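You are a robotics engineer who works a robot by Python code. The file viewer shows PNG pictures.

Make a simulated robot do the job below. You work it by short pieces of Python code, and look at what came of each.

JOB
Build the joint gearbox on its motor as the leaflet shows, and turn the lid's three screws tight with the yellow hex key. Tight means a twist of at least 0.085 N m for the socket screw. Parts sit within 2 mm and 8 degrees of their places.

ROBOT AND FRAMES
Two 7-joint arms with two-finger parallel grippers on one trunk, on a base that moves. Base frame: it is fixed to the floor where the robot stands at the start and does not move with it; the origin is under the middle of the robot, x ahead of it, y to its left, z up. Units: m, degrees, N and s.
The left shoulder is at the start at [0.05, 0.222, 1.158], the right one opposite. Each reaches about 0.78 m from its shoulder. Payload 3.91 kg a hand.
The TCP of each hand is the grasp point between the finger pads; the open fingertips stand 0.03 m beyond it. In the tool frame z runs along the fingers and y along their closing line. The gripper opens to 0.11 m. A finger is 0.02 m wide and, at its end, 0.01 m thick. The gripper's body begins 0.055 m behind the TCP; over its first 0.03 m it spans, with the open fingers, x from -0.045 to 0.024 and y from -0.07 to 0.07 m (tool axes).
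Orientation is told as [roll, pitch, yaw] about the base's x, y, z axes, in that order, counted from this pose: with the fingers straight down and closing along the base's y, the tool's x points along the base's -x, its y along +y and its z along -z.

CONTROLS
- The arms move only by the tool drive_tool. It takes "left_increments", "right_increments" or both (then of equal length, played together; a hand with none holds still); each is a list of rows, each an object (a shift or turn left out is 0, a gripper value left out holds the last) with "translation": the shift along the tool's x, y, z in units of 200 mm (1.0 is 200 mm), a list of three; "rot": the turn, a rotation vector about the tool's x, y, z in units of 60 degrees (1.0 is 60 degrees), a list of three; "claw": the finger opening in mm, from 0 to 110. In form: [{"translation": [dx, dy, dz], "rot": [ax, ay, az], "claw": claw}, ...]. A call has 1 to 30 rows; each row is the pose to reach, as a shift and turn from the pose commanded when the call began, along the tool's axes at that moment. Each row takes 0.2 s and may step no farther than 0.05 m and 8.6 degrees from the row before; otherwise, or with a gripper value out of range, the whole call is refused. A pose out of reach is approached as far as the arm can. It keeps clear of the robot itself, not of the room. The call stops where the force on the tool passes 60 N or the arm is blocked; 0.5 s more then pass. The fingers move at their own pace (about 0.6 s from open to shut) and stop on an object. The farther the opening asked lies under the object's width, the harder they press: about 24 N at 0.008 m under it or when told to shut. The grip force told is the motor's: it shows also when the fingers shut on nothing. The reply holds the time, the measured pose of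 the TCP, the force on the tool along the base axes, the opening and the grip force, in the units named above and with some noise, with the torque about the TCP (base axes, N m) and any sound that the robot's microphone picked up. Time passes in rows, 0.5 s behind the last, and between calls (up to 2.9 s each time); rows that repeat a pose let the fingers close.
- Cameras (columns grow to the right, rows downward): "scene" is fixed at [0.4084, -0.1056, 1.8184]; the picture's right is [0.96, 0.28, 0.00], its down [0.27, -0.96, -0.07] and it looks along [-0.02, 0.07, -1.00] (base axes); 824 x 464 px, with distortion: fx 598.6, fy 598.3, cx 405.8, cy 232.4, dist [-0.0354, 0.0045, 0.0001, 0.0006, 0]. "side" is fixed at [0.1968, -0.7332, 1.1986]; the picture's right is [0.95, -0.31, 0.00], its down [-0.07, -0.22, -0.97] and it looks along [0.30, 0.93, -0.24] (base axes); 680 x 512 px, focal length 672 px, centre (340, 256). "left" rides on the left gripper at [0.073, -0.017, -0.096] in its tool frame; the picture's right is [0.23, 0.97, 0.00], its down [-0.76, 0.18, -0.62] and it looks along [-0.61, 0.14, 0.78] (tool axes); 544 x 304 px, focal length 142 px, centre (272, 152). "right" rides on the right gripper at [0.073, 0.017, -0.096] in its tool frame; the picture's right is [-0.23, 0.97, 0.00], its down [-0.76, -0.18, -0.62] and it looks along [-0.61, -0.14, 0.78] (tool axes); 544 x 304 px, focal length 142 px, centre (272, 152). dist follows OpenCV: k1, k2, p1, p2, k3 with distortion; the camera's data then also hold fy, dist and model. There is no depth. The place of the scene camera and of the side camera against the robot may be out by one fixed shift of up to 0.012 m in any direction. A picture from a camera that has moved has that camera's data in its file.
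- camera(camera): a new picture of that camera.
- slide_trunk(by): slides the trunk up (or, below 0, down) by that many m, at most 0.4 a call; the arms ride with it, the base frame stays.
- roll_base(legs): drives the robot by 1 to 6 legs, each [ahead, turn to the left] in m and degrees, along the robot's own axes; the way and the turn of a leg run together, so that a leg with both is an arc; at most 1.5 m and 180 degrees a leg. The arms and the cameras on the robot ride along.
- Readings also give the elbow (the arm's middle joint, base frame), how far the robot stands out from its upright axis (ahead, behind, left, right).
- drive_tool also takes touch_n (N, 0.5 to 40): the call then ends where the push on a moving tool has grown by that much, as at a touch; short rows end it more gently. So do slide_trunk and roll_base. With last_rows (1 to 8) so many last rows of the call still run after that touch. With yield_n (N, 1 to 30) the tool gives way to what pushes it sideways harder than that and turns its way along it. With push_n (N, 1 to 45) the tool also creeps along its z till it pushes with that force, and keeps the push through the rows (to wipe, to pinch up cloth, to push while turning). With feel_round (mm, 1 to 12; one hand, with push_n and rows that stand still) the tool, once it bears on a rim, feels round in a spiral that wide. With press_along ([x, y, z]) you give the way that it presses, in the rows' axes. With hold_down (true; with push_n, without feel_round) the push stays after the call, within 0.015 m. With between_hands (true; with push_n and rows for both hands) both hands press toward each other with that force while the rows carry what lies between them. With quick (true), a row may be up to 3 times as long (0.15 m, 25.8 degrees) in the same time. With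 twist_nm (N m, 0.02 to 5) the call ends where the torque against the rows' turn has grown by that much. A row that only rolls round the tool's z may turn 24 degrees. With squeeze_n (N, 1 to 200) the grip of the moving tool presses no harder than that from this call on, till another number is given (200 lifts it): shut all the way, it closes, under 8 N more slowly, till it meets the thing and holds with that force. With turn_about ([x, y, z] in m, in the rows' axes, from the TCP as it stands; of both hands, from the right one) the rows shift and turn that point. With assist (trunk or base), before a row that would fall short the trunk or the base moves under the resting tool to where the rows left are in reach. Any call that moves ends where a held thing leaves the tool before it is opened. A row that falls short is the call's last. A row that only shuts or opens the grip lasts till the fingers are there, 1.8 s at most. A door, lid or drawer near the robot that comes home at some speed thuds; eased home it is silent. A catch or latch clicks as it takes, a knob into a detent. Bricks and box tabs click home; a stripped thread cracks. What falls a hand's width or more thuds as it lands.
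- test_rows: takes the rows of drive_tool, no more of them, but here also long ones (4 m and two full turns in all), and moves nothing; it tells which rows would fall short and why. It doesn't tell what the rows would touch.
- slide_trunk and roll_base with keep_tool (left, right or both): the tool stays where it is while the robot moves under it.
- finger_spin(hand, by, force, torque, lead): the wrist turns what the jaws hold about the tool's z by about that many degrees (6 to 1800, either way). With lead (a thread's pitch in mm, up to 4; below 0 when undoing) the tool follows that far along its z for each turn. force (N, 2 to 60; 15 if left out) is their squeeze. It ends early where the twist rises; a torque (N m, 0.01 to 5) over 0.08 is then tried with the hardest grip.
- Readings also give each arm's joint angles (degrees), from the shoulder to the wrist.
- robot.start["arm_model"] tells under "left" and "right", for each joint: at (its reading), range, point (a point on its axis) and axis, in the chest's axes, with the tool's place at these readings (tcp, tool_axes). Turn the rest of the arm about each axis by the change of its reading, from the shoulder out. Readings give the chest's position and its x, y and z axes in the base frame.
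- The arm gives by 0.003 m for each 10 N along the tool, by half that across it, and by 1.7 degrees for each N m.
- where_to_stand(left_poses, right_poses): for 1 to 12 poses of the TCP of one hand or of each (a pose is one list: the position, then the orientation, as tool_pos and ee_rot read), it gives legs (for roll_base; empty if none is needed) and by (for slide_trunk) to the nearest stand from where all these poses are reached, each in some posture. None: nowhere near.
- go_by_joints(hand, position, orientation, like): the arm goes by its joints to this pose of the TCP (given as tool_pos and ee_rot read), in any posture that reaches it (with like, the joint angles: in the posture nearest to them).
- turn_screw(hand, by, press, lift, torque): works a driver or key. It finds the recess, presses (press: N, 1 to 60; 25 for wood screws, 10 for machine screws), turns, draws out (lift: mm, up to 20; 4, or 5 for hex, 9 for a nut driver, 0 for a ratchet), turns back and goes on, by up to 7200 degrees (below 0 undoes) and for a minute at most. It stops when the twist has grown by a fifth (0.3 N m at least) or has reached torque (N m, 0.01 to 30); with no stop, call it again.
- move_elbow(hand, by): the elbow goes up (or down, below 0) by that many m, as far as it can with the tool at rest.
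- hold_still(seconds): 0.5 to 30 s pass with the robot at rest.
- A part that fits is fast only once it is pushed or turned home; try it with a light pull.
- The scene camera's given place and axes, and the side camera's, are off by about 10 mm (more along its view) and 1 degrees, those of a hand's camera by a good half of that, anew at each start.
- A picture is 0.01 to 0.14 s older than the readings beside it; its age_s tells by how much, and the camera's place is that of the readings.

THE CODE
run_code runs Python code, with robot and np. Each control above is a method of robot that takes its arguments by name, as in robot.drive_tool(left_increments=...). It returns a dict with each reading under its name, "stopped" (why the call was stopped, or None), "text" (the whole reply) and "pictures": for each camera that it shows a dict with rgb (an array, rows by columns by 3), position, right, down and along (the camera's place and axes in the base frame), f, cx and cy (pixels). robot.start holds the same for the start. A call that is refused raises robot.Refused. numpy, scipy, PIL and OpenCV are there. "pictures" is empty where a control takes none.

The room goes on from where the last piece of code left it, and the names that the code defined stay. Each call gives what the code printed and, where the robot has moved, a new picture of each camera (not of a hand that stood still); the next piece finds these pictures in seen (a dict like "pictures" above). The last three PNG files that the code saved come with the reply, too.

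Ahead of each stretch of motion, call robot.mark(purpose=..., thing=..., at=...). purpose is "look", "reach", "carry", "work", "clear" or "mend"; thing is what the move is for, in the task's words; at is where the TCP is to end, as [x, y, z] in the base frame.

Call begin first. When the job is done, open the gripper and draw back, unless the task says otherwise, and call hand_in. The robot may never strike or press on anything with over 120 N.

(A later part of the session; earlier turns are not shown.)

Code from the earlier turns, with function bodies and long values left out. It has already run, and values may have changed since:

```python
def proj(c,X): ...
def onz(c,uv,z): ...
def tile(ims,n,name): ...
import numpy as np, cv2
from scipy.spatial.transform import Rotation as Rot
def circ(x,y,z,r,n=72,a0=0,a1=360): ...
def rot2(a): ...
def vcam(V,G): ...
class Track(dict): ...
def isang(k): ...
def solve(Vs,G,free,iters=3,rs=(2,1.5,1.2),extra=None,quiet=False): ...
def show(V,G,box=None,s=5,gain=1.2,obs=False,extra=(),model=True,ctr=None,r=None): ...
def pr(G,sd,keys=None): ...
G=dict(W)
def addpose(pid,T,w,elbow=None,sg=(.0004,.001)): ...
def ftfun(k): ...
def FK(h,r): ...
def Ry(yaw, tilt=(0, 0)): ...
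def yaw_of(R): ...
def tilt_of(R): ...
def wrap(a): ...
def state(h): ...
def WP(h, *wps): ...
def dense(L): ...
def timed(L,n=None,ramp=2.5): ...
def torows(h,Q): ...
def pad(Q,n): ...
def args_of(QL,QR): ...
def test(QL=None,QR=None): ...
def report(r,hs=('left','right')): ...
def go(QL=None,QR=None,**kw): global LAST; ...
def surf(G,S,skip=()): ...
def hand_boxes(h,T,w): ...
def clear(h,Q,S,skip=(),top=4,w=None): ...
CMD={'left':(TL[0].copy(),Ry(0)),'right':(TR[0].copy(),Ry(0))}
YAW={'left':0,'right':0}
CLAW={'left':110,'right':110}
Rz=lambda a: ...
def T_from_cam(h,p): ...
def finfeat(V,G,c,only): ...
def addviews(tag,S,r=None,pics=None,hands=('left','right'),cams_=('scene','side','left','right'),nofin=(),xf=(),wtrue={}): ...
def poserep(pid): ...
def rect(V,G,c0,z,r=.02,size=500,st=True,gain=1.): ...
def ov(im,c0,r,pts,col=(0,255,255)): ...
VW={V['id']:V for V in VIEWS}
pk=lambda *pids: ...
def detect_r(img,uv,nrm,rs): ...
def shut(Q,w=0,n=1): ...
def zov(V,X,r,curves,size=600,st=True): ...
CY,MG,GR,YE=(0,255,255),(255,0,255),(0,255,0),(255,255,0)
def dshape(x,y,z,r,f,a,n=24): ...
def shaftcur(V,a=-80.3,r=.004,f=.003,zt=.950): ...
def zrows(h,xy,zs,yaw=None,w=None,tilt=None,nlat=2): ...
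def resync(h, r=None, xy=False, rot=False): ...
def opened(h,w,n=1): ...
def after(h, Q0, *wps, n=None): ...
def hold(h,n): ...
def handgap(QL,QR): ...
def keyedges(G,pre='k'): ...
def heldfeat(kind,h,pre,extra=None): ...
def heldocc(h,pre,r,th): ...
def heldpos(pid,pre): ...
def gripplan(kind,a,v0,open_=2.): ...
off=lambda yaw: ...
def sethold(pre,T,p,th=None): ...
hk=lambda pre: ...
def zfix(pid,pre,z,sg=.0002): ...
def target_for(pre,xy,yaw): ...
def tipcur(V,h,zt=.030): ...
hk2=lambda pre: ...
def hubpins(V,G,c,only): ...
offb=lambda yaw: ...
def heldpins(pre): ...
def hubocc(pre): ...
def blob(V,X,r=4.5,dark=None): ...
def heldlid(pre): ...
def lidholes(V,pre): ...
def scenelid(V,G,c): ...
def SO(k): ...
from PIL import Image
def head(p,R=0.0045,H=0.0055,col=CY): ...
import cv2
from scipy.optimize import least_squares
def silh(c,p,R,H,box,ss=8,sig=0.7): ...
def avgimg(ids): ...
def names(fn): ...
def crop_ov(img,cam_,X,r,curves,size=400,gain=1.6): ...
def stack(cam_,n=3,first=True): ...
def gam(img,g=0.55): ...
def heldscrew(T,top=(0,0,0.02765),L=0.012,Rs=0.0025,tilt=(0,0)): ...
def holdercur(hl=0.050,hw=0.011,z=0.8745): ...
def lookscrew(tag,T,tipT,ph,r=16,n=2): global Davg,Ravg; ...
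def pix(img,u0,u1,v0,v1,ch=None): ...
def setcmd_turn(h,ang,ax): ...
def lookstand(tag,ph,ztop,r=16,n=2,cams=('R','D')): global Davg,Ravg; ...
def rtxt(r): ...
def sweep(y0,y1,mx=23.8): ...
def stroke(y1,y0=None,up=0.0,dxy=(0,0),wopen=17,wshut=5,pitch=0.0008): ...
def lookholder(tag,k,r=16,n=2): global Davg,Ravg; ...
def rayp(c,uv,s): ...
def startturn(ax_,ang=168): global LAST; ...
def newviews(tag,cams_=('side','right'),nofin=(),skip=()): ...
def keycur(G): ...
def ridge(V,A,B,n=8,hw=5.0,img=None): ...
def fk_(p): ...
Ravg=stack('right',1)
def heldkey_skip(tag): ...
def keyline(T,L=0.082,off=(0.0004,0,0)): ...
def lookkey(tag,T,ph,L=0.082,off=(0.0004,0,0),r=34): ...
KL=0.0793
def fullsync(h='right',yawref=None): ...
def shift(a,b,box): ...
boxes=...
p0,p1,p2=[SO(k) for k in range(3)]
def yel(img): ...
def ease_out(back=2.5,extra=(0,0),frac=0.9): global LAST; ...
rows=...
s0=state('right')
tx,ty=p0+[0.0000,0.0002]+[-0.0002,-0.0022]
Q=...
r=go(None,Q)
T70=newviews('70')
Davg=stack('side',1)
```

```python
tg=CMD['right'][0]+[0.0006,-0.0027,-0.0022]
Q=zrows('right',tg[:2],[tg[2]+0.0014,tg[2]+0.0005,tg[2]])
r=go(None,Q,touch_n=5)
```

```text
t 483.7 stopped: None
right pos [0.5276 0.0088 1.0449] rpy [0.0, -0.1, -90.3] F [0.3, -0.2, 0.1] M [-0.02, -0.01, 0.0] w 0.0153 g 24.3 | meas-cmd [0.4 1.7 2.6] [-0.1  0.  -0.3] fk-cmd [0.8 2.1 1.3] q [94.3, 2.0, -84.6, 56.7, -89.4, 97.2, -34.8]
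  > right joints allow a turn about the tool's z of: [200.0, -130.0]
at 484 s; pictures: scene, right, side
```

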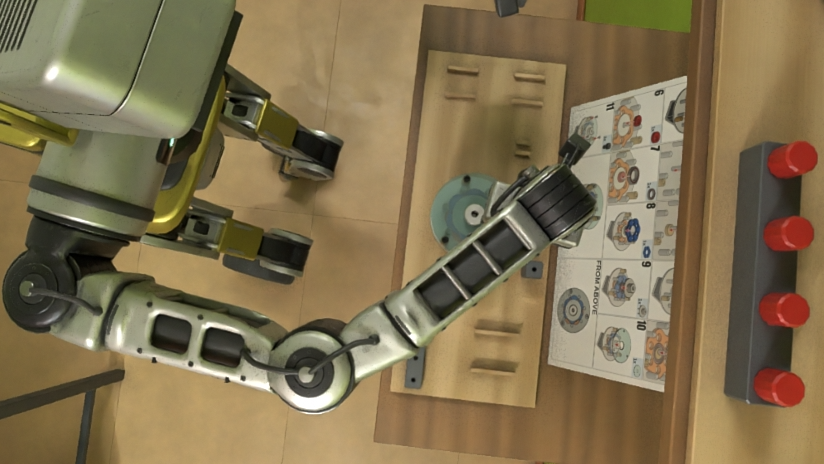

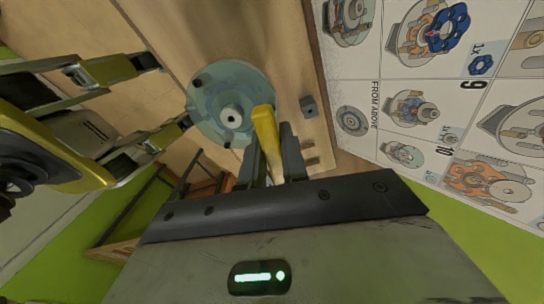

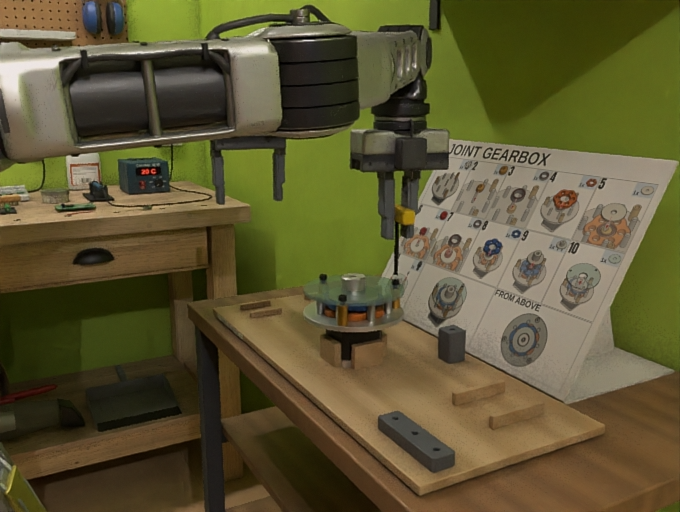

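```python
T71=newviews('71')
Davg=stack('side',0)
lookkey('71',T71,p0,L=KL)
pix(Davg,388,403,270,284,1)
```

```text
r71 vis [ 527.5   11.  1044. ] yaw -90.25 tilt [0.07 0.17] |read [ 0.1 -2.2  0.9] [-0.17 -0.17 -0.05] |cam [ 1.  -2.1 -0.9] [-0.2  -0.02 -0.05] |fk [ 0.6 -1.7 -0.4] [-0.22 -0.01 -0.01] |cmd [-0.2 -3.8 -1.7] [-0.07 -0.17  0.25]
1.0063 du 0.35 w 3.7 | 1.002 du 0.15 w 4.3 | 0.9977 du 0.0 w 4.4 | 0.9934 du 0.1 w 4.4 | 0.9891 du 0.5 w 5.0 | 0.9848 du -0.15 w 3.7 | 0.9805 du 0.05 w 3.7 | 0.9762 du -0.0 w 3.6 | 0.9719 du 0.0 w 3.6 | 0.9676 du -0.2 w 3.8 | 
tip [527.22  11.48 964.67] tip-screw [ 0.4  -0.36  6.17] px [395.35 274.58] screw px [394.85 279.25]
    388 389 390 391 392 393 394 395 396 397 398 399 400 401 402
270 142 147 148 149 155 154  59   4  12  62 152 144 143 141 141
271 147 149 149 148 153 143  51   5  24  87 154 147 144 143 142
272 149 150 151 150 157 117  39   8  24  88 156 146 141 142 142
273 150 150 151 156 153  80  17   2   1  55 139 129 125 132 139
274 151 151 153 158 134  80  54  54  43  50 126 130 128 120 120
275 151 152 155 157 126 128 141 146 127  95 124 133 132 132 130
276 151 154 149 129 120 134 141 137 134 129 132 132 133 131 133
277 153 153 129  95 124 140 133 118 117 129 130 131 131 127 128
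278 124 139 106  81 124 133 116 103 109 107 106 117 115 107 121
279 119 100  85  77  72  73  51  45  64  53  68  96 101  99 123
280 119  94  94  91  50  34  12  10  23  28  44  89 109 100 117
281 105 100 101  85  41  19  12  17  19  17  32  86 109 106 106
282  99 102  99  73  34  14  15  17  21  17  28  76 101 110 101
283  96 101  99  77  36  11  10  15  18  15  21  61 105 113  91
at 484 s; pictures: a.png
```

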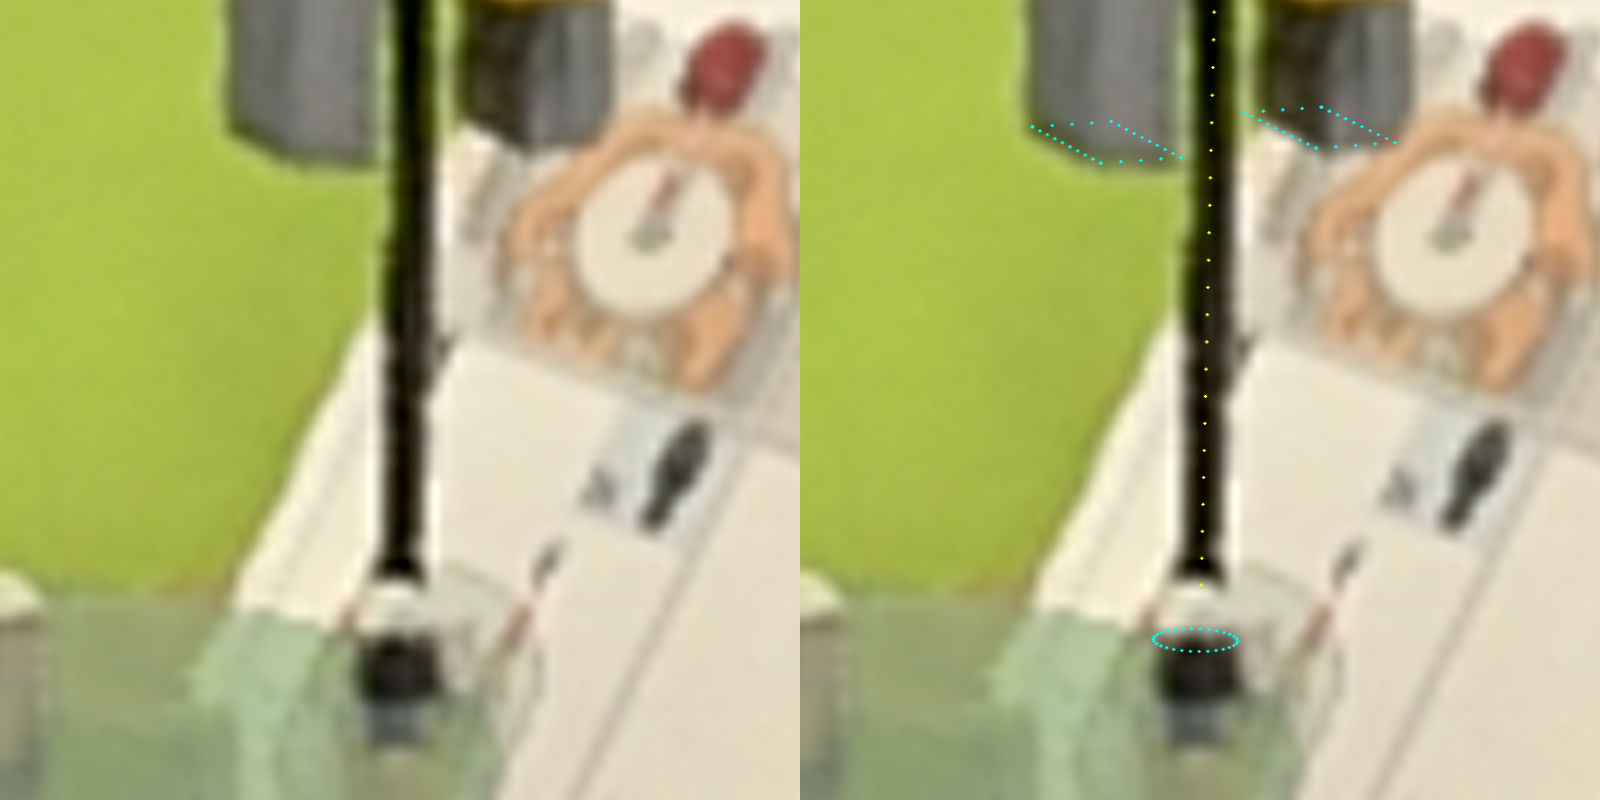

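```python
robot.mark(purpose='work',thing='lid screw by the key holder, with the yellow hex key',at=[float(p0[0]),float(p0[1]),1.035])
r=robot.turn_screw(hand='right',by=360,press=10,lift=5,torque=0.18)
LAST=r; rtxt(r)
```

```text
time_s: 502.1
right_tool_pos: [0.5273, 0.0127, 1.0342]
right_ee_rot: [0.2, -2.7, -98.9]
right_force: [-0.2, 0.0, -0.1]
right_torque: [0.02, 0.03, -0.02]
right_width: 0.0153
right_grasp_force: 24.0
right_joint angles: [94.1, 0.0, -86.3, 54.8, -90.1, 97.7, -26.2]
trunk travel left (down, up): [-0.417, 0.066]
turned: 4.0
stopped: the twist has grown
at 502 s; pictures: scene, right, side
```

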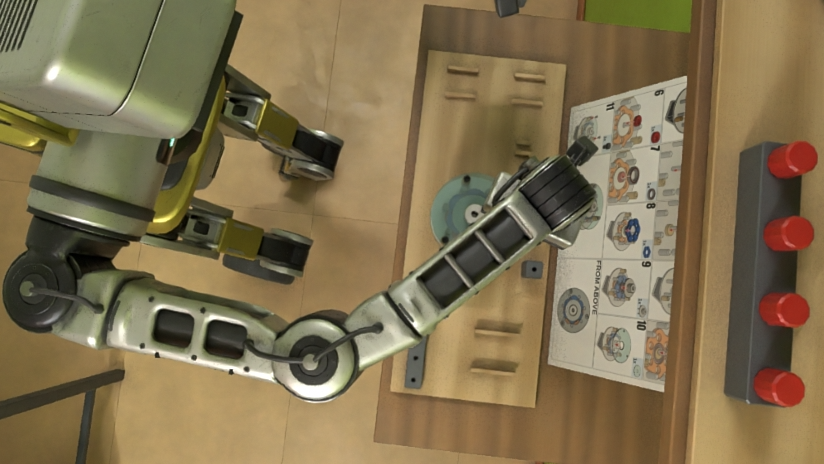

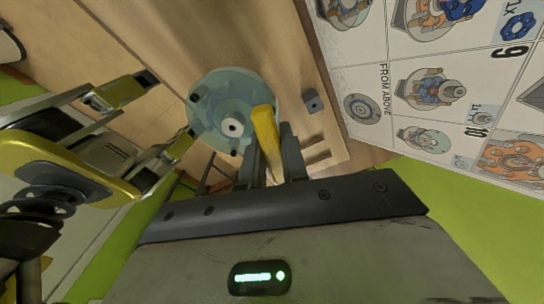

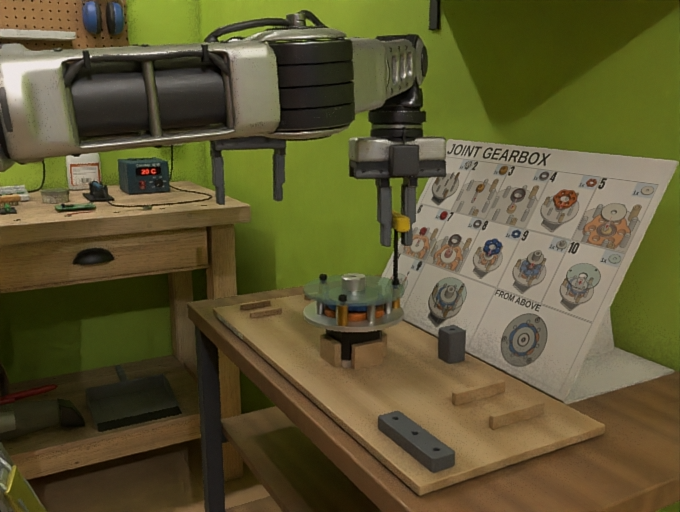

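```python
fullsync(yawref=-98); CLAW['right']=0.0
T72=newviews('72')
Davg=stack('side',1)
lookkey('72',T72,p0,L=KL)
print('screw in tool',np.round(T72[1].T@(np.r_[p0+[0.0002,0.0002],0.955]-T72[0])*1000,2))
print(yel(VW['R71']['img']),yel(VW['R72']['img']))
ims=[cv2.resize(gam(VW[k]['img'][92:200,235:310].astype(float),0.8).astype(np.uint8),None,fx=6,fy=6,interpolation=cv2.INTER_CUBIC) for k in ('R61','R71','R72')]
Image.fromarray(np.hstack(ims)).save('b.png')
```

```text
sync [  0.5273   0.0127   1.0342 -98.8953  -2.6974   0.22     0.    ]
r72 vis [ 527.5   14.6 1034.6] yaw -98.85 tilt [-2.65  0.38] |read [-0.2 -1.9 -0.4] [-0.05 -0.16 -0.04] |cam [ 0.1 -2.   0.8] [-0.03 -0.13 -0.05] |fk [ 0.  -2.1 -0.5] [-0.01 -0.13 -0.1 ] |cmd [-0.2 -1.9 -0.4] [-0.05 -0.16 -0.04]
0.9969 du 0.15 w 3.9 | 0.9926 du 0.25 w 3.9 | 0.9884 du 0.55 w 5.3 | 0.9841 du -0.15 w 4.3 | 0.9798 du -0.1 w 4.2 | 0.9755 du -0.05 w 4.3 | 0.9712 du -0.2 w 4.4 | 0.9669 du -0.3 w 4.4 | 0.9626 du -0.15 w 4.3 | 0.9583 du 0.35 w 5.1 | 
tip [527.01  11.28 955.38] tip-screw [ 0.19 -0.55 -3.12] px [395.12 281.74] screw px [394.85 279.25]
screw in tool [ 1.16 -0.1  79.64]
(np.int64(104), np.float64(262.95), np.float64(114.96)) (np.int64(104), np.float64(262.61), np.float64(114.92))
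at 502 s; pictures: a.png, b.png
```

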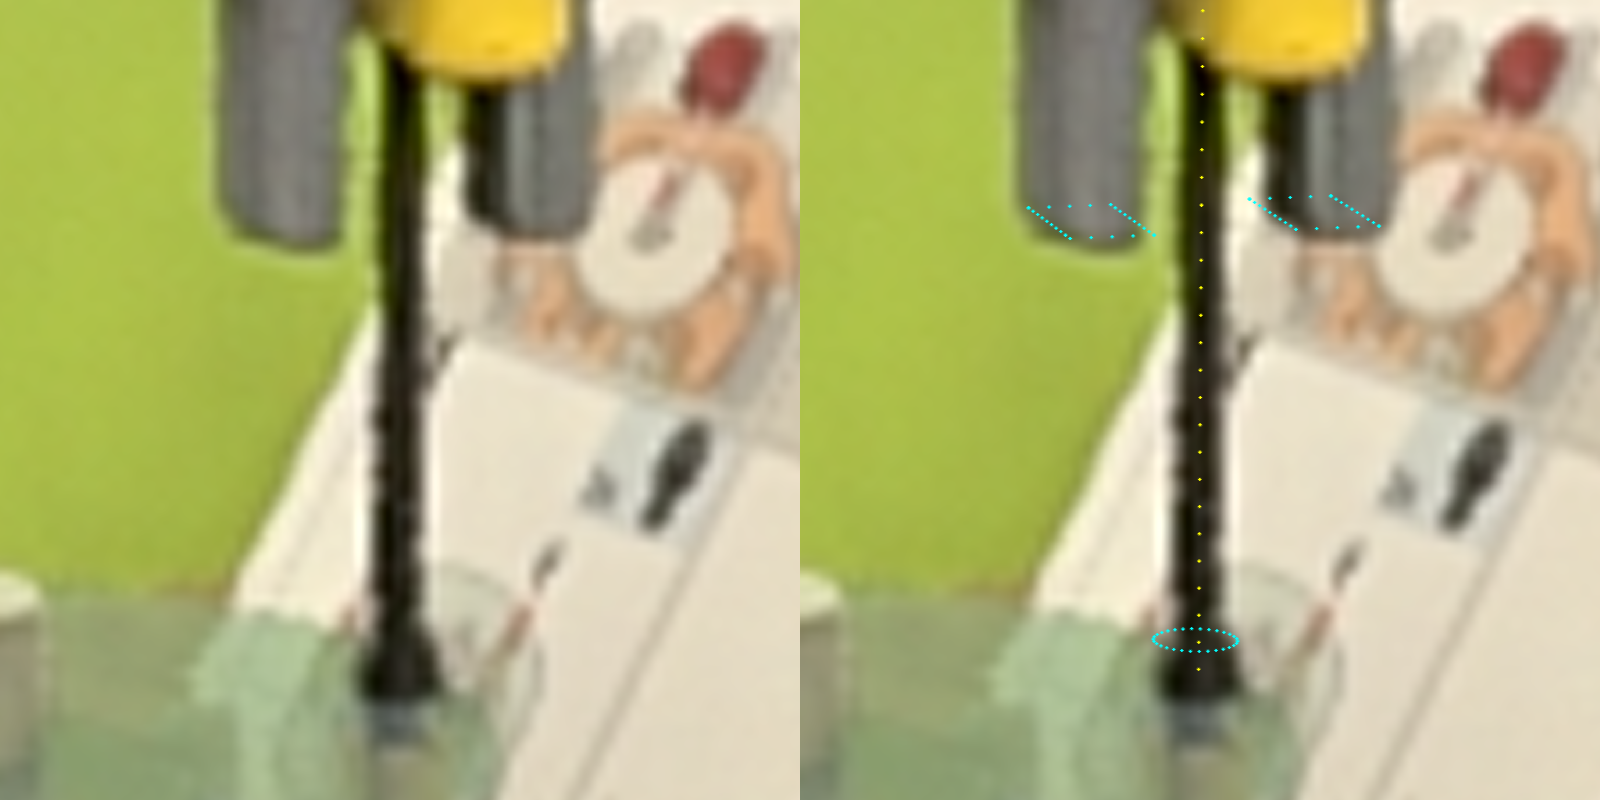

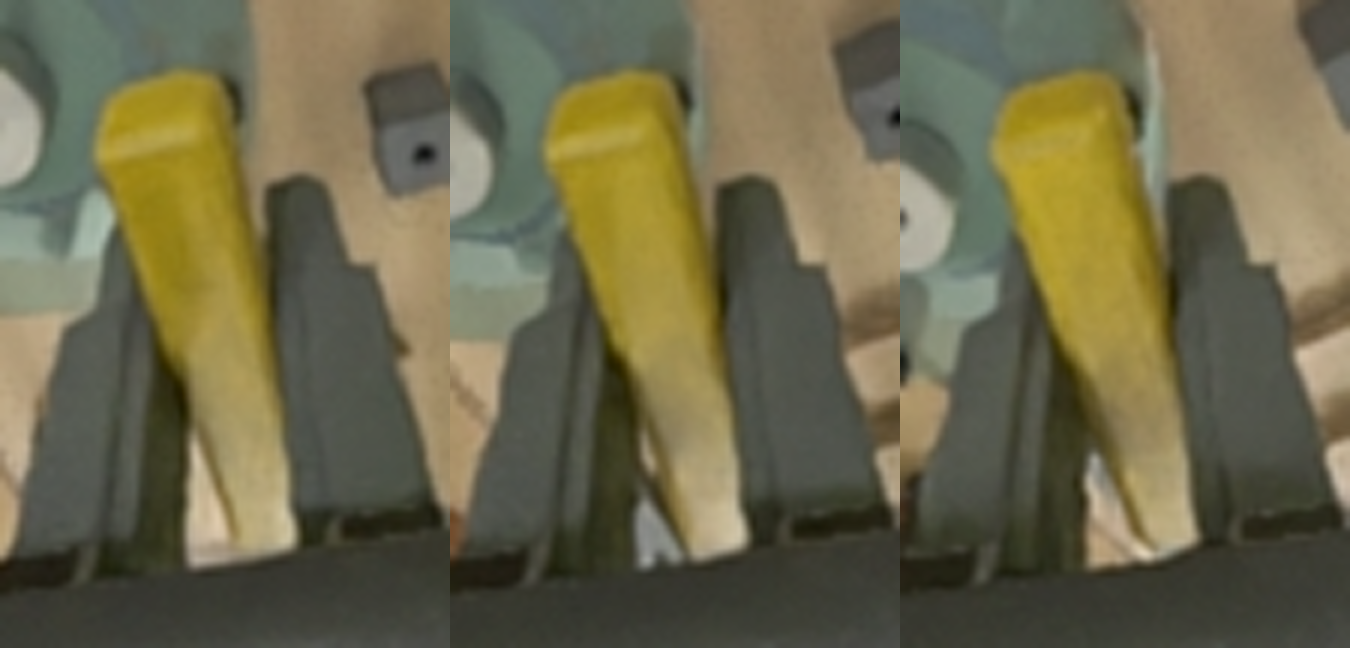

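```python
robot.mark(purpose='clear',thing='yellow hex key, out of the screw',at=[float(p0[0]),float(p0[1]),1.043])
t,R=CMD['right']; Rg=Ry(YAW['right']+6.0)
rv=Rot.from_matrix(R.T@Rg).as_rotvec(degrees=True); up=R.T@np.array([0,0,1.0]); print(rv)
rows=[dict(rot=[float(v) for v in rv*f_/60],translation=[float(v) for v in up*d_/200]) for f_,d_ in [(0.15,0),(0.35,0),(0.55,0.2),(0.75,0.5),(0.9,0.9),(1,1.3)]]
r=robot.drive_tool(right_increments=rows,turn_about=[0,0,KL-0.001],touch_n=8)
LAST=r; rtxt(r)
if r['stopped'] is None and r['right_force'][2]>-2.5:
    rows=[dict(translation=[0,0,-d_/200]) for d_ in (1.5,3.5,6.5)]
    r=robot.drive_tool(right_increments=rows,touch_n=5)
    LAST=r; rtxt(r)
```

```text
[ 0.0582973   2.70800166 -5.99888313]
time_s: 503.6
right_tool_pos: [0.5271, 0.0101, 1.0348]
right_ee_rot: [0.1, -0.2, -93.3]
right_force: [-0.7, -1.7, -0.6]
right_torque: [-0.08, 0.03, -0.01]
right_width: 0.0153
right_grasp_force: 24.0
right_joint angles: [93.6, 2.4, -85.2, 57.7, -89.7, 96.1, -31.3]
right joints allow a turn about the tool's z of: [200.0, -140.0]
trunk travel left (down, up): [-0.417, 0.066]
time_s: 504.6
right_tool_pos: [0.5257, 0.0101, 1.0419]
right_ee_rot: [0.2, 0.1, -93.5]
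right_force: [0.5, -0.3, -0.2]
right_torque: [0.01, 0.0, 0.0]
right_width: 0.0153
right_grasp_force: 23.9
right_joint angles: [94.2, 2.4, -84.9, 57.6, -89.4, 96.6, -31.2]
right joints allow a turn about the tool's z of: [200.0, -140.0]
trunk travel left (down, up): [-0.417, 0.066]
at 505 s; pictures: scene, right, side
```

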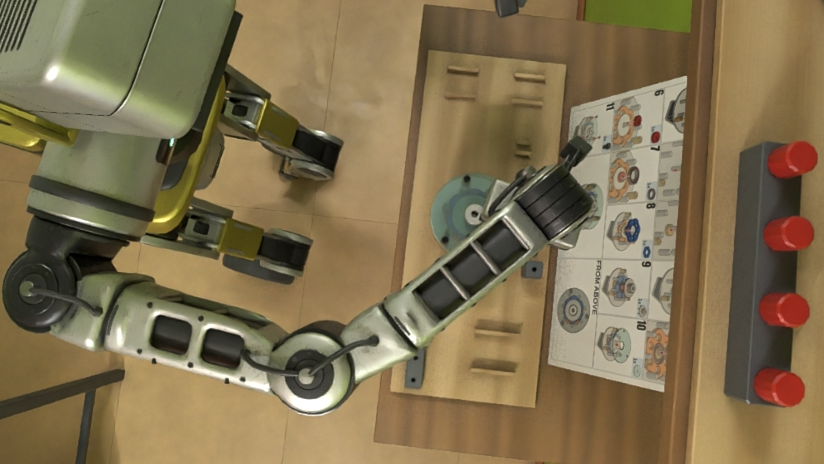

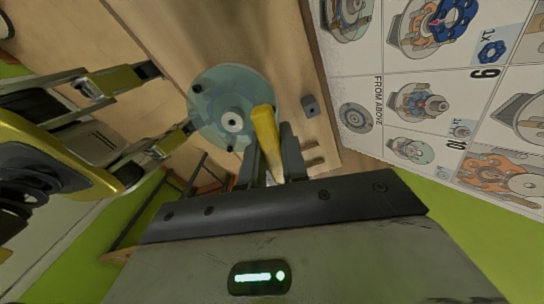

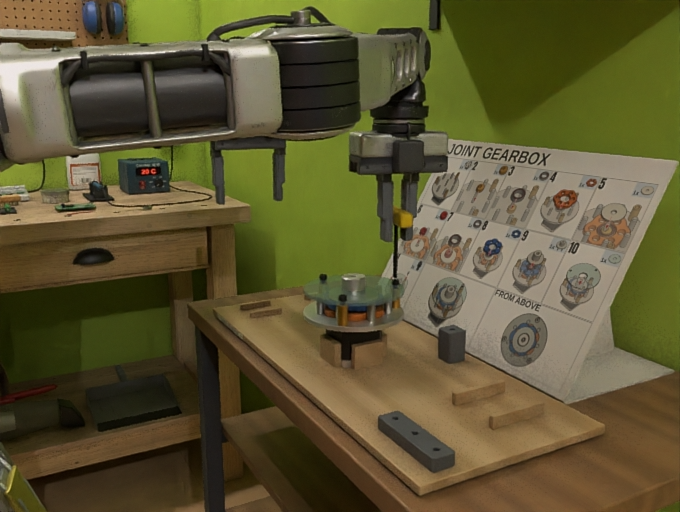

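```python
fullsync(yawref=-93); CLAW['right']=0.0
T73=newviews('73',cams_=('scene','side','right'))
hk0=np.array([G['kx'],G['ky'],0.9005]); print(hk0*1000)
ob=[]
ims=[]
for vid in ['S73','S65','D73','R73','R72','R71','R70','R69']:
    V=VW[vid]; c_=vcam(V,G); uv=blob(V,hk0,r=3.5,dark=True); ob.append((c_,uv,vid))
    print(vid,np.round(uv-proj(c_,hk0[None])[0],2),np.round(onz(c_,uv,0.9005)*1000,2))
    ims.append(crop_ov(gam(V['img'].astype(float),0.7),c_,hk0,14,[(circ(*hk0,0.003,n=20),CY)],size=400,gain=1.4))
tile(ims,4,'a.png')
s_=least_squares(lambda X:np.concatenate([proj(c_,X[None])[0]-uv for c_,uv,_ in ob]),hk0,x_scale=1e-3,loss='soft_l1',f_scale=0.3); print(s_.x*1000)
print({k:tuple(shift(VW['D66']['img'],VW['D73']['img'],bx)) for k,bx in boxes.items() if k in ('holder','cradle','block')})
```

```text
sync [  0.5257   0.0101   1.0419 -93.5002   0.0876  -0.2057   0.    ]
r73 vis [ 526.4   11.6 1040.8] yaw -93.26 tilt [ 0.1  -0.08] |read [-0.7 -1.5  1.1] [-0.01 -0.13 -0.24] |cam [ 0.1 -2.4  0.2] [-0.12 -0.04 -0.12] |fk [ 0.9 -2.2  0.8] [-0.09 -0.08 -0.13] |cmd [-0.7 -1.5  1.1] [-0.01 -0.13 -0.24]
[586.67355195 -31.64078997 900.5       ]
S73 [ 0.01 -0.08] [586.66 -31.51 900.5 ]
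S65 [ 0.02 -0.03] [586.68 -31.59 900.5 ]
D73 [-0.04  0.22] [586.25 -32.33 900.5 ]
R73 [-0.32 -0.31] [586.2  -30.92 900.5 ]
R72 [-0.41 -0.23] [586.12 -30.97 900.5 ]
R71 [-0.45 -0.47] [585.96 -30.57 900.5 ]
R70 [-0.09 -0.67] [586.61 -30.32 900.5 ]
R69 [-0.25 -0.86] [585.83 -30.26 900.5 ]
[586.58409844 -31.19443306 899.81539853]
{'holder': (np.float32(0.07), np.float32(0.05)), 'block': (np.float32(-0.03), np.float32(0.05)), 'cradle': (np.float32(0.01), np.float32(-0.04))}
at 505 s; pictures: a.png
```

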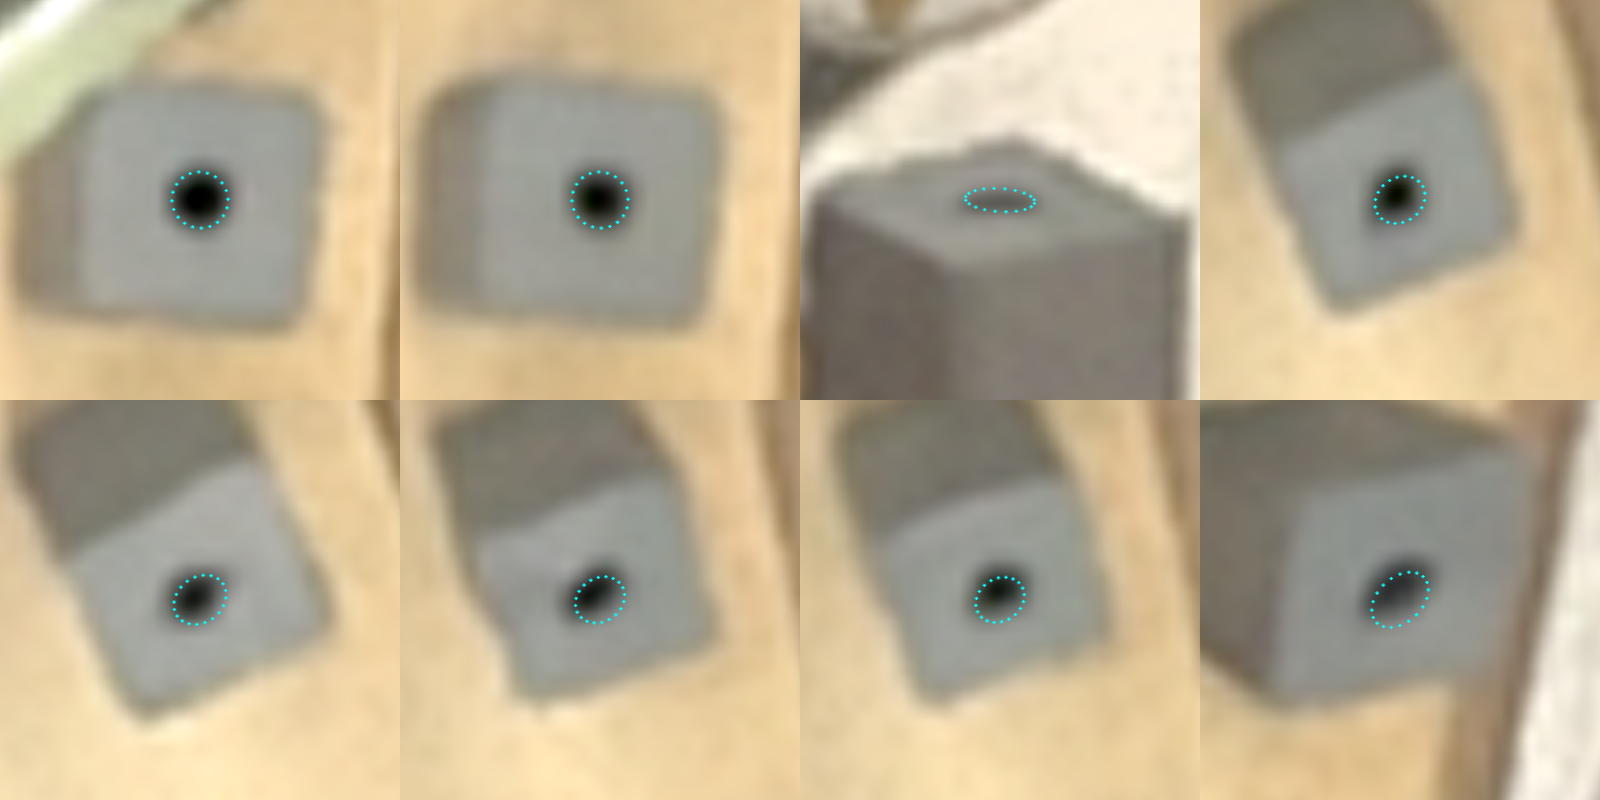

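```python
HK=np.array([0.5866,-0.0314])
robot.mark(purpose='carry',thing='yellow hex key, back to its block',at=[float(HK[0]),float(HK[1]),0.940])
tx,ty=HK+[-0.0005,-0.0028]
s0=state('right')
Q=timed(WP('right',dict(z=1.051,r=0.006),dict(p=(tx,ty,1.049),yaw=-81,tilt=(0.1,0),r=0.025),dict(z=0.9845,yaw=-80.1)),11)
print(np.round(Q,4)); print(test(None,Q)['text'])
r=go(None,Q)
```

```text
[[  0.5257   0.0101   1.0452 -93.4998   0.0876  -0.2057   0.    ]
 [  0.5307   0.0064   1.0508 -92.4558   0.0886  -0.1885   0.    ]
 [  0.5431  -0.0027   1.0504 -89.8948   0.0912  -0.1464   0.    ]
 [  0.5561  -0.0122   1.05   -87.2047   0.0938  -0.1021   0.    ]
 [  0.5691  -0.0217   1.0494 -84.5138   0.0965  -0.0579   0.    ]
 [  0.5808  -0.0303   1.0432 -82.0038   0.0989  -0.0179   0.    ]
 [  0.5859  -0.0341   1.0287 -80.7567   0.1     -0.0007   0.    ]
 [  0.5861  -0.0342   1.0126 -80.4915   0.1      0.       0.    ]
 [  0.5861  -0.0342   0.9973 -80.2782   0.1      0.       0.    ]
 [  0.5861  -0.0342   0.9877 -80.1441   0.1      0.       0.    ]
 [  0.5861  -0.0342   0.9845 -80.1      0.1      0.       0.    ]]
every row is in reach
every row is in reach
t 507.2 stopped: None
right pos [ 0.5868 -0.0353  0.9846] rpy [-0.3, 0.1, -79.9] F [0.3, 0.2, 0.0] M [0.01, -0.01, -0.05] w 0.0153 g 24.0 | meas-cmd [ 0.7 -1.1  0.1] [-0.05  0.31  0.2 ] fk-cmd [ 1.8 -1.6 -1.1] q [89.2, -1.6, -87.7, 35.7, -92.2, 91.0, -62.8]
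  > right joints allow a turn about the tool's z of: [230.0, -110.0]
at 507 s; pictures: scene, right, side
```

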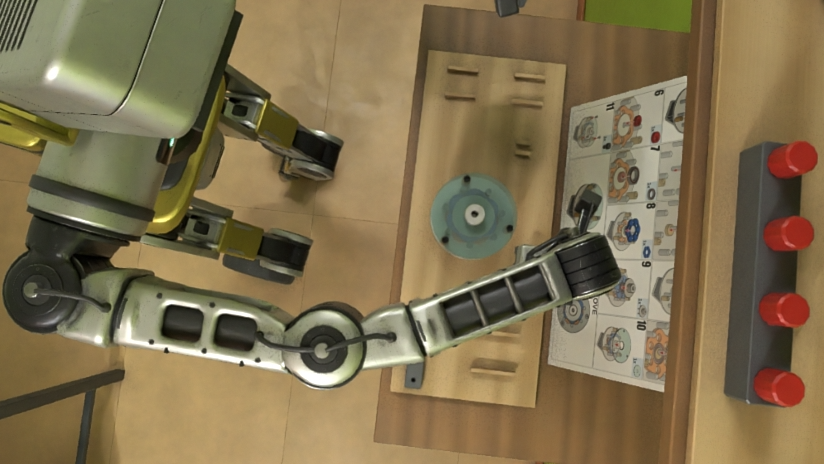

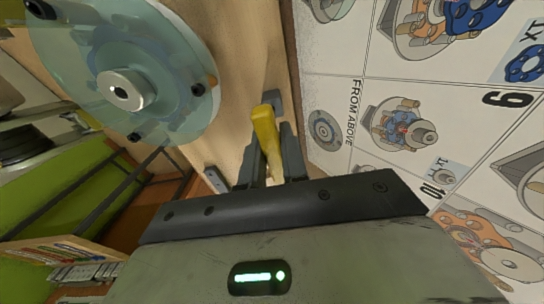

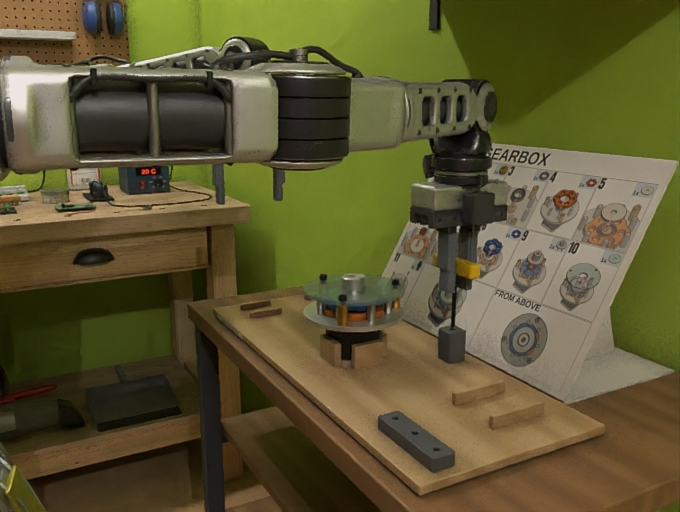

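```python
T74=newviews('74')
def lookblock(tag,T,off=(0.0005,-0.0001,0),n=1):
    global Davg,Ravg
    Davg=stack('side',n); Ravg=stack('right',n)
    cD_=vcam(VW['D'+tag],G); cR_=vcam(VW['R'+tag],G); kl=keyline(T,KL,off)
    bl=np.array([[HK[0]+0.012*(sx*np.cos(0.174)-sy*np.sin(0.174)),HK[1]+0.012*(sx*np.sin(0.174)+sy*np.cos(0.174))] for sx,sy in [(-1,-1),(1,-1),(1,1),(-1,1),(-1,-1)]])
    cur=[(kl,YE),(circ(*HK,0.9003,0.003,n=24),CY)]+[(np.vstack([np.linspace(np.r_[bl[i],z],np.r_[bl[i+1],z],12) for i in range(4)]),GR) for z in (0.9003,0.8605)]
    X=np.r_[HK,0.905]
    ims=[crop_ov(gam(Davg,0.7),cD_,X,20,[],size=600,gain=1.5),crop_ov(gam(Davg,0.7),cD_,X,20,cur,size=600,gain=1.5),
         crop_ov(gam(Ravg,0.7),cR_,X,22,[],size=600,gain=1.4),crop_ov(gam(Ravg,0.7),cR_,X,22,cur,size=600,gain=1.4)]
    tile(ims,2,'a.png')
    print('tip',np.round(kl[-1]*1000,2),'tip-hole',np.round((kl[-1]-np.r_[HK,0.9003])*1000,2),'px',np.round(proj(cD_,kl[-1:])[0]-0.5,2),'hole px',np.round(proj(cD_,np.r_[HK,0.9003][None])[0]-0.5,2))
    pix(Davg,444,460,316,332,1)
lookblock('74',T74)
```

```text
r74 vis [586.5 -33.6 983.8] yaw -79.79 tilt [0.15 0.22] |read [ 0.3 -1.7  0.8] [-0.1   0.09 -0.11] |cam [ 0.9 -3.5  0.2] [-0.14  0.05 -0.06] |fk [ 1.4 -2.2 -0.4] [-0.19  0.12 -0.14] |cmd [-0.4 -0.6  0.7] [-0.05 -0.22 -0.31]
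tip [586.04 -32.9  904.52] tip-hole [-0.56 -1.5   4.22] px [452.09 326.04] hole px [451.8  328.81]
    444 445 446 447 448 449 450 451 452 453 454 455 456 457 458 459
316  46  58  84  96  91  88  83  45  12   8  27  94 157 148 148 144
317  49  60  72  69  73  79  78  35  10   9  34 107 145 145 147 144
318  61  58  66  75  94 110 102  39   7   9  47 131 149 147 145 143
319  45  61  89 116 131 139 129  51   6   7  42 120 144 147 144 141
320  64 101 130 136 130 134 136  58   9   7  45 126 147 143 144 143
321 105 132 137 134 130 132 135  58  11  10  47 133 145 137 141 144
322 129 133 134 131 126 130 126  50   8   8  42 120 140 133 139 142
323 134 134 133 129 125 126 116  44   8   9  49 136 143 134 135 138
324 133 133 128 125 127 123  96  32   9  12  51 135 150 138 138 138
325 131 131 128 126 119 116  78  24   8  13  34  88 133 135 142 139
326 115  93  84  82  80  79  60  28  16  27  47  60  79  98 136 147
327  78  69  66  68  69  68  60  45  34  50  68  65  61  61  84 116
328  71  69  69  70  72  64  47  35  33  47  63  68  68  62  59  67
329  74  72  73  72  70  55  37  31  32  33  43  60  66  66  64  62
330  78  78  77  73  71  63  58  59  62  61  60  62  65  65  66  65
331  63  73  78  79  77  74  70  69  72  73  71  67  66  65  66  66
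at 507 s; pictures: a.png
```

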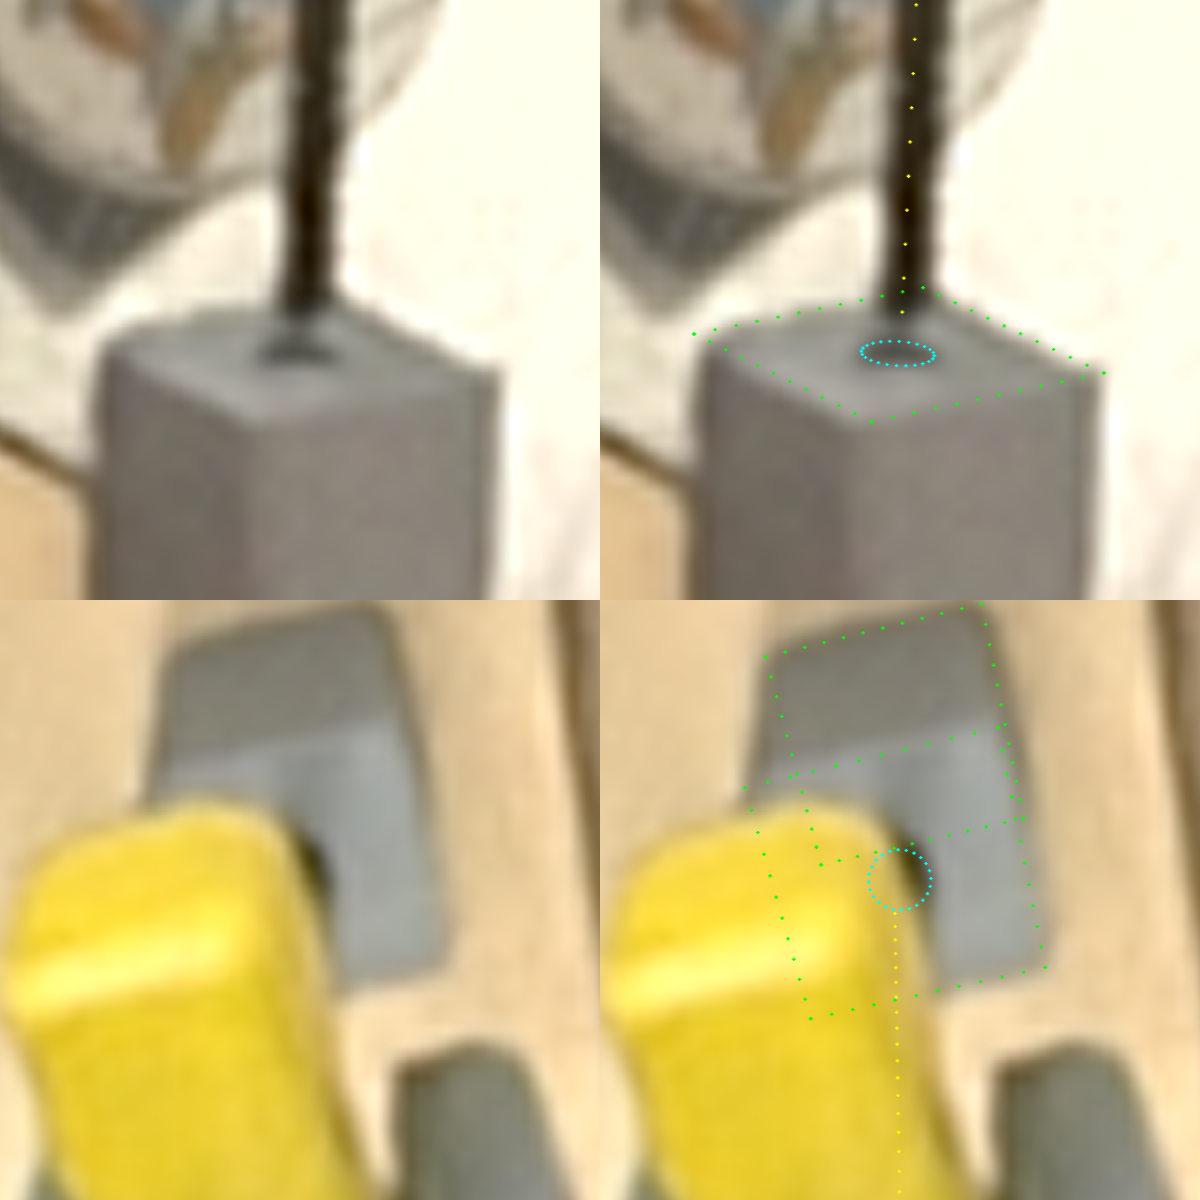

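```python
tg=CMD['right'][0]+[0.0002,0.0013,-0.0022]
Q=zrows('right',tg[:2],[tg[2]+0.0013,tg[2]+0.0004,tg[2]])
r=go(None,Q,touch_n=4)
```

```text
t 508.2 stopped: None
right pos [ 0.5878 -0.0344  0.9815] rpy [-0.3, 0.1, -79.9] F [0.2, 0.6, -0.4] M [0.03, 0.01, 0.01] w 0.0153 g 23.9 | meas-cmd [ 1.5 -1.5 -0.8] [-0.05  0.31  0.2 ] fk-cmd [ 2.9 -2.2 -1.2] q [89.0, -2.1, -87.8, 34.7, -92.3, 90.7, -63.3]
  > right joints allow a turn about the tool's z of: [230.0, -110.0]
at 508 s; pictures: scene, side
```

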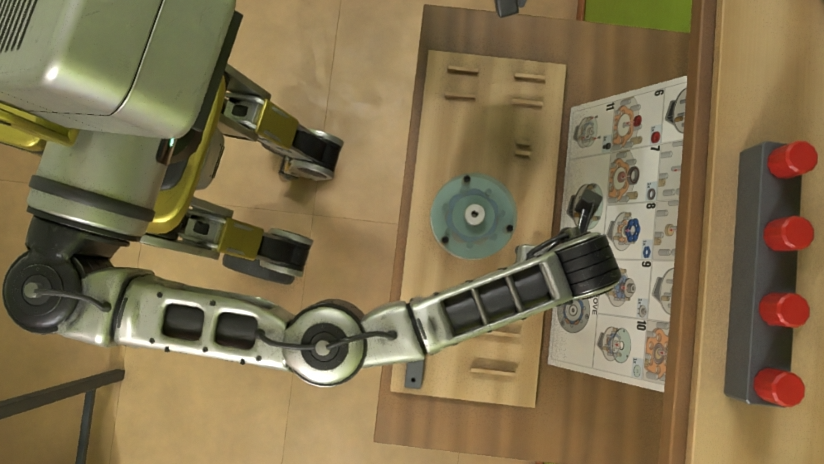

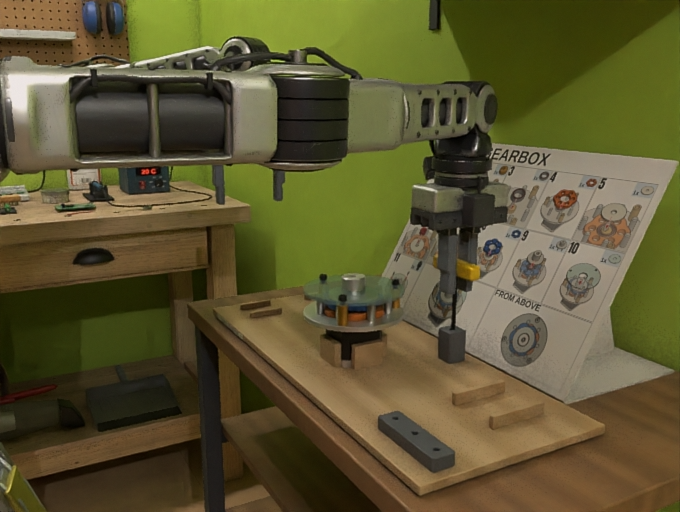

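```python
T75=newviews('75')
lookblock('75',T75)
```

```text
r75 vis [587.5 -32.6 981.3] yaw -79.74 tilt [0.31 0.2 ] |read [ 0.3 -1.8  0.2] [-0.27  0.11 -0.16] |cam [ 0.4 -2.3  0.3] [-0.27  0.07 -0.28] |fk [ 1.7 -2.6 -0.2] [-0.38  0.07 -0.2 ] |cmd [-1.2 -0.3  1. ] [-0.22 -0.2  -0.36]
tip [587.07 -31.67 902.04] tip-hole [ 0.47 -0.27  1.74] px [452.29 327.52] hole px [451.8  328.81]
    444 445 446 447 448 449 450 451 452 453 454 455 456 457 458 459
316  47  57  81  92  88  84  79  61  20  10   9  62 156 151 147 145
317  49  60  70  69  68  73  76  57  21   8  10  62 149 148 145 144
318  59  58  63  76  93 103  98  60  18   9  15  71 153 149 144 141
319  43  62  90 114 129 133 128  74  21   8  14  68 145 149 144 140
320  63  99 129 134 129 130 132  86  27   8  18  75 149 148 144 143
321 103 130 136 133 128 127 130  86  28   7  14  67 146 143 142 143
322 127 133 132 130 124 126 124  72  20   7  13  68 142 137 139 141
323 133 134 132 126 121 124 119  61  15   9  25  86 145 138 135 138
324 134 133 127 123 123 120 101  46  11   9  33 102 147 140 139 138
325 130 129 126 122 116 114  83  31   9  10  23  79 132 134 141 138
326 114  92  82  79  78  77  64  27  10   9  20  56  80  96 134 147
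327  77  68  66  67  71  71  61  29  14   9  22  54  60  58  79 112
328  70  68  68  70  73  65  42  21  13  10  23  58  64  59  56  67
329  72  72  72  73  71  50  27  20  22  23  32  55  65  64  64  61
330  78  79  77  75  73  62  57  58  63  61  61  61  63  65  67  65
331  63  75  79  80  81  76  70  68  70  71  68  65  64  65  66  66
at 508 s; pictures: a.png
```

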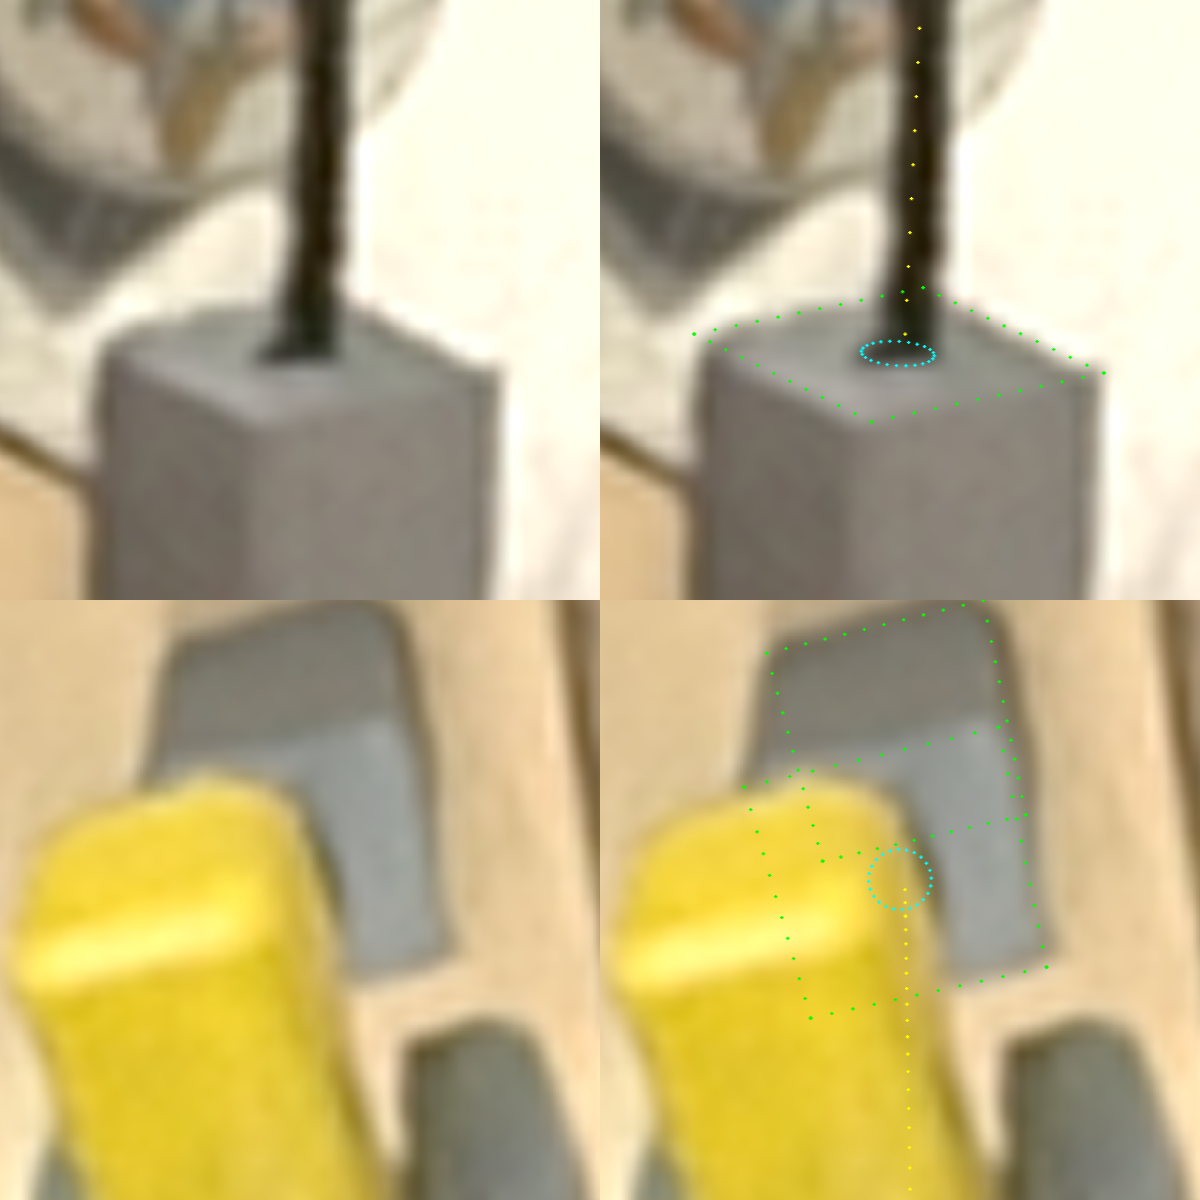

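```python
seen['right']=robot.camera(camera='right')['pictures']['right']
T76=newviews('76')
lookblock('76',T76)
```

```text
r76 vis [587.5 -32.7 981.3] yaw -79.77 tilt [0.34 0.19] |read [ 0.3 -1.7  0.2] [-0.3   0.12 -0.13] |cam [ 0.5 -2.2  0.3] [-0.29  0.07 -0.24] |fk [ 1.7 -2.5 -0.2] [-0.4   0.08 -0.16] |cmd [-1.2 -0.2  1. ] [-0.24 -0.19 -0.33]
tip [587.05 -31.72 902.03] tip-hole [ 0.45 -0.32  1.73] px [452.29 327.54] hole px [451.8  328.81]
    444 445 446 447 448 449 450 451 452 453 454 455 456 457 458 459
316  46  57  82  93  88  84  79  62  21  10   9  62 155 150 148 145
317  49  60  71  69  69  72  75  58  20   8   9  62 149 148 145 144
318  58  57  64  76  92 103  98  60  19   9  15  71 153 149 145 140
319  43  62  91 114 129 133 128  74  22   8  15  68 146 148 145 140
320  63 101 129 135 129 130 132  86  28   8  18  74 149 146 144 142
321 104 130 136 134 128 127 130  86  28   8  14  67 146 142 142 143
322 128 134 133 129 124 126 125  73  21   7  15  68 142 136 139 141
323 134 135 132 127 122 123 120  62  15  10  26  88 145 138 135 138
324 134 134 127 123 123 120 102  45  12   9  34 103 147 141 138 138
325 130 130 126 123 115 114  83  32  10  11  23  80 132 134 141 138
326 114  92  81  80  78  78  65  27   8   9  20  57  80  96 133 146
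327  77  68  66  67  71  71  62  30  13   9  21  53  60  57  79 113
328  70  68  68  69  73  66  43  21  14  11  24  59  65  59  57  67
329  73  72  71  72  70  51  27  20  23  24  33  56  64  64  64  61
330  79  78  76  74  72  62  56  58  63  62  60  61  63  65  67  64
331  64  75  80  80  81  76  70  68  70  71  68  65  63  64  65  64
at 508 s; pictures: a.png
```

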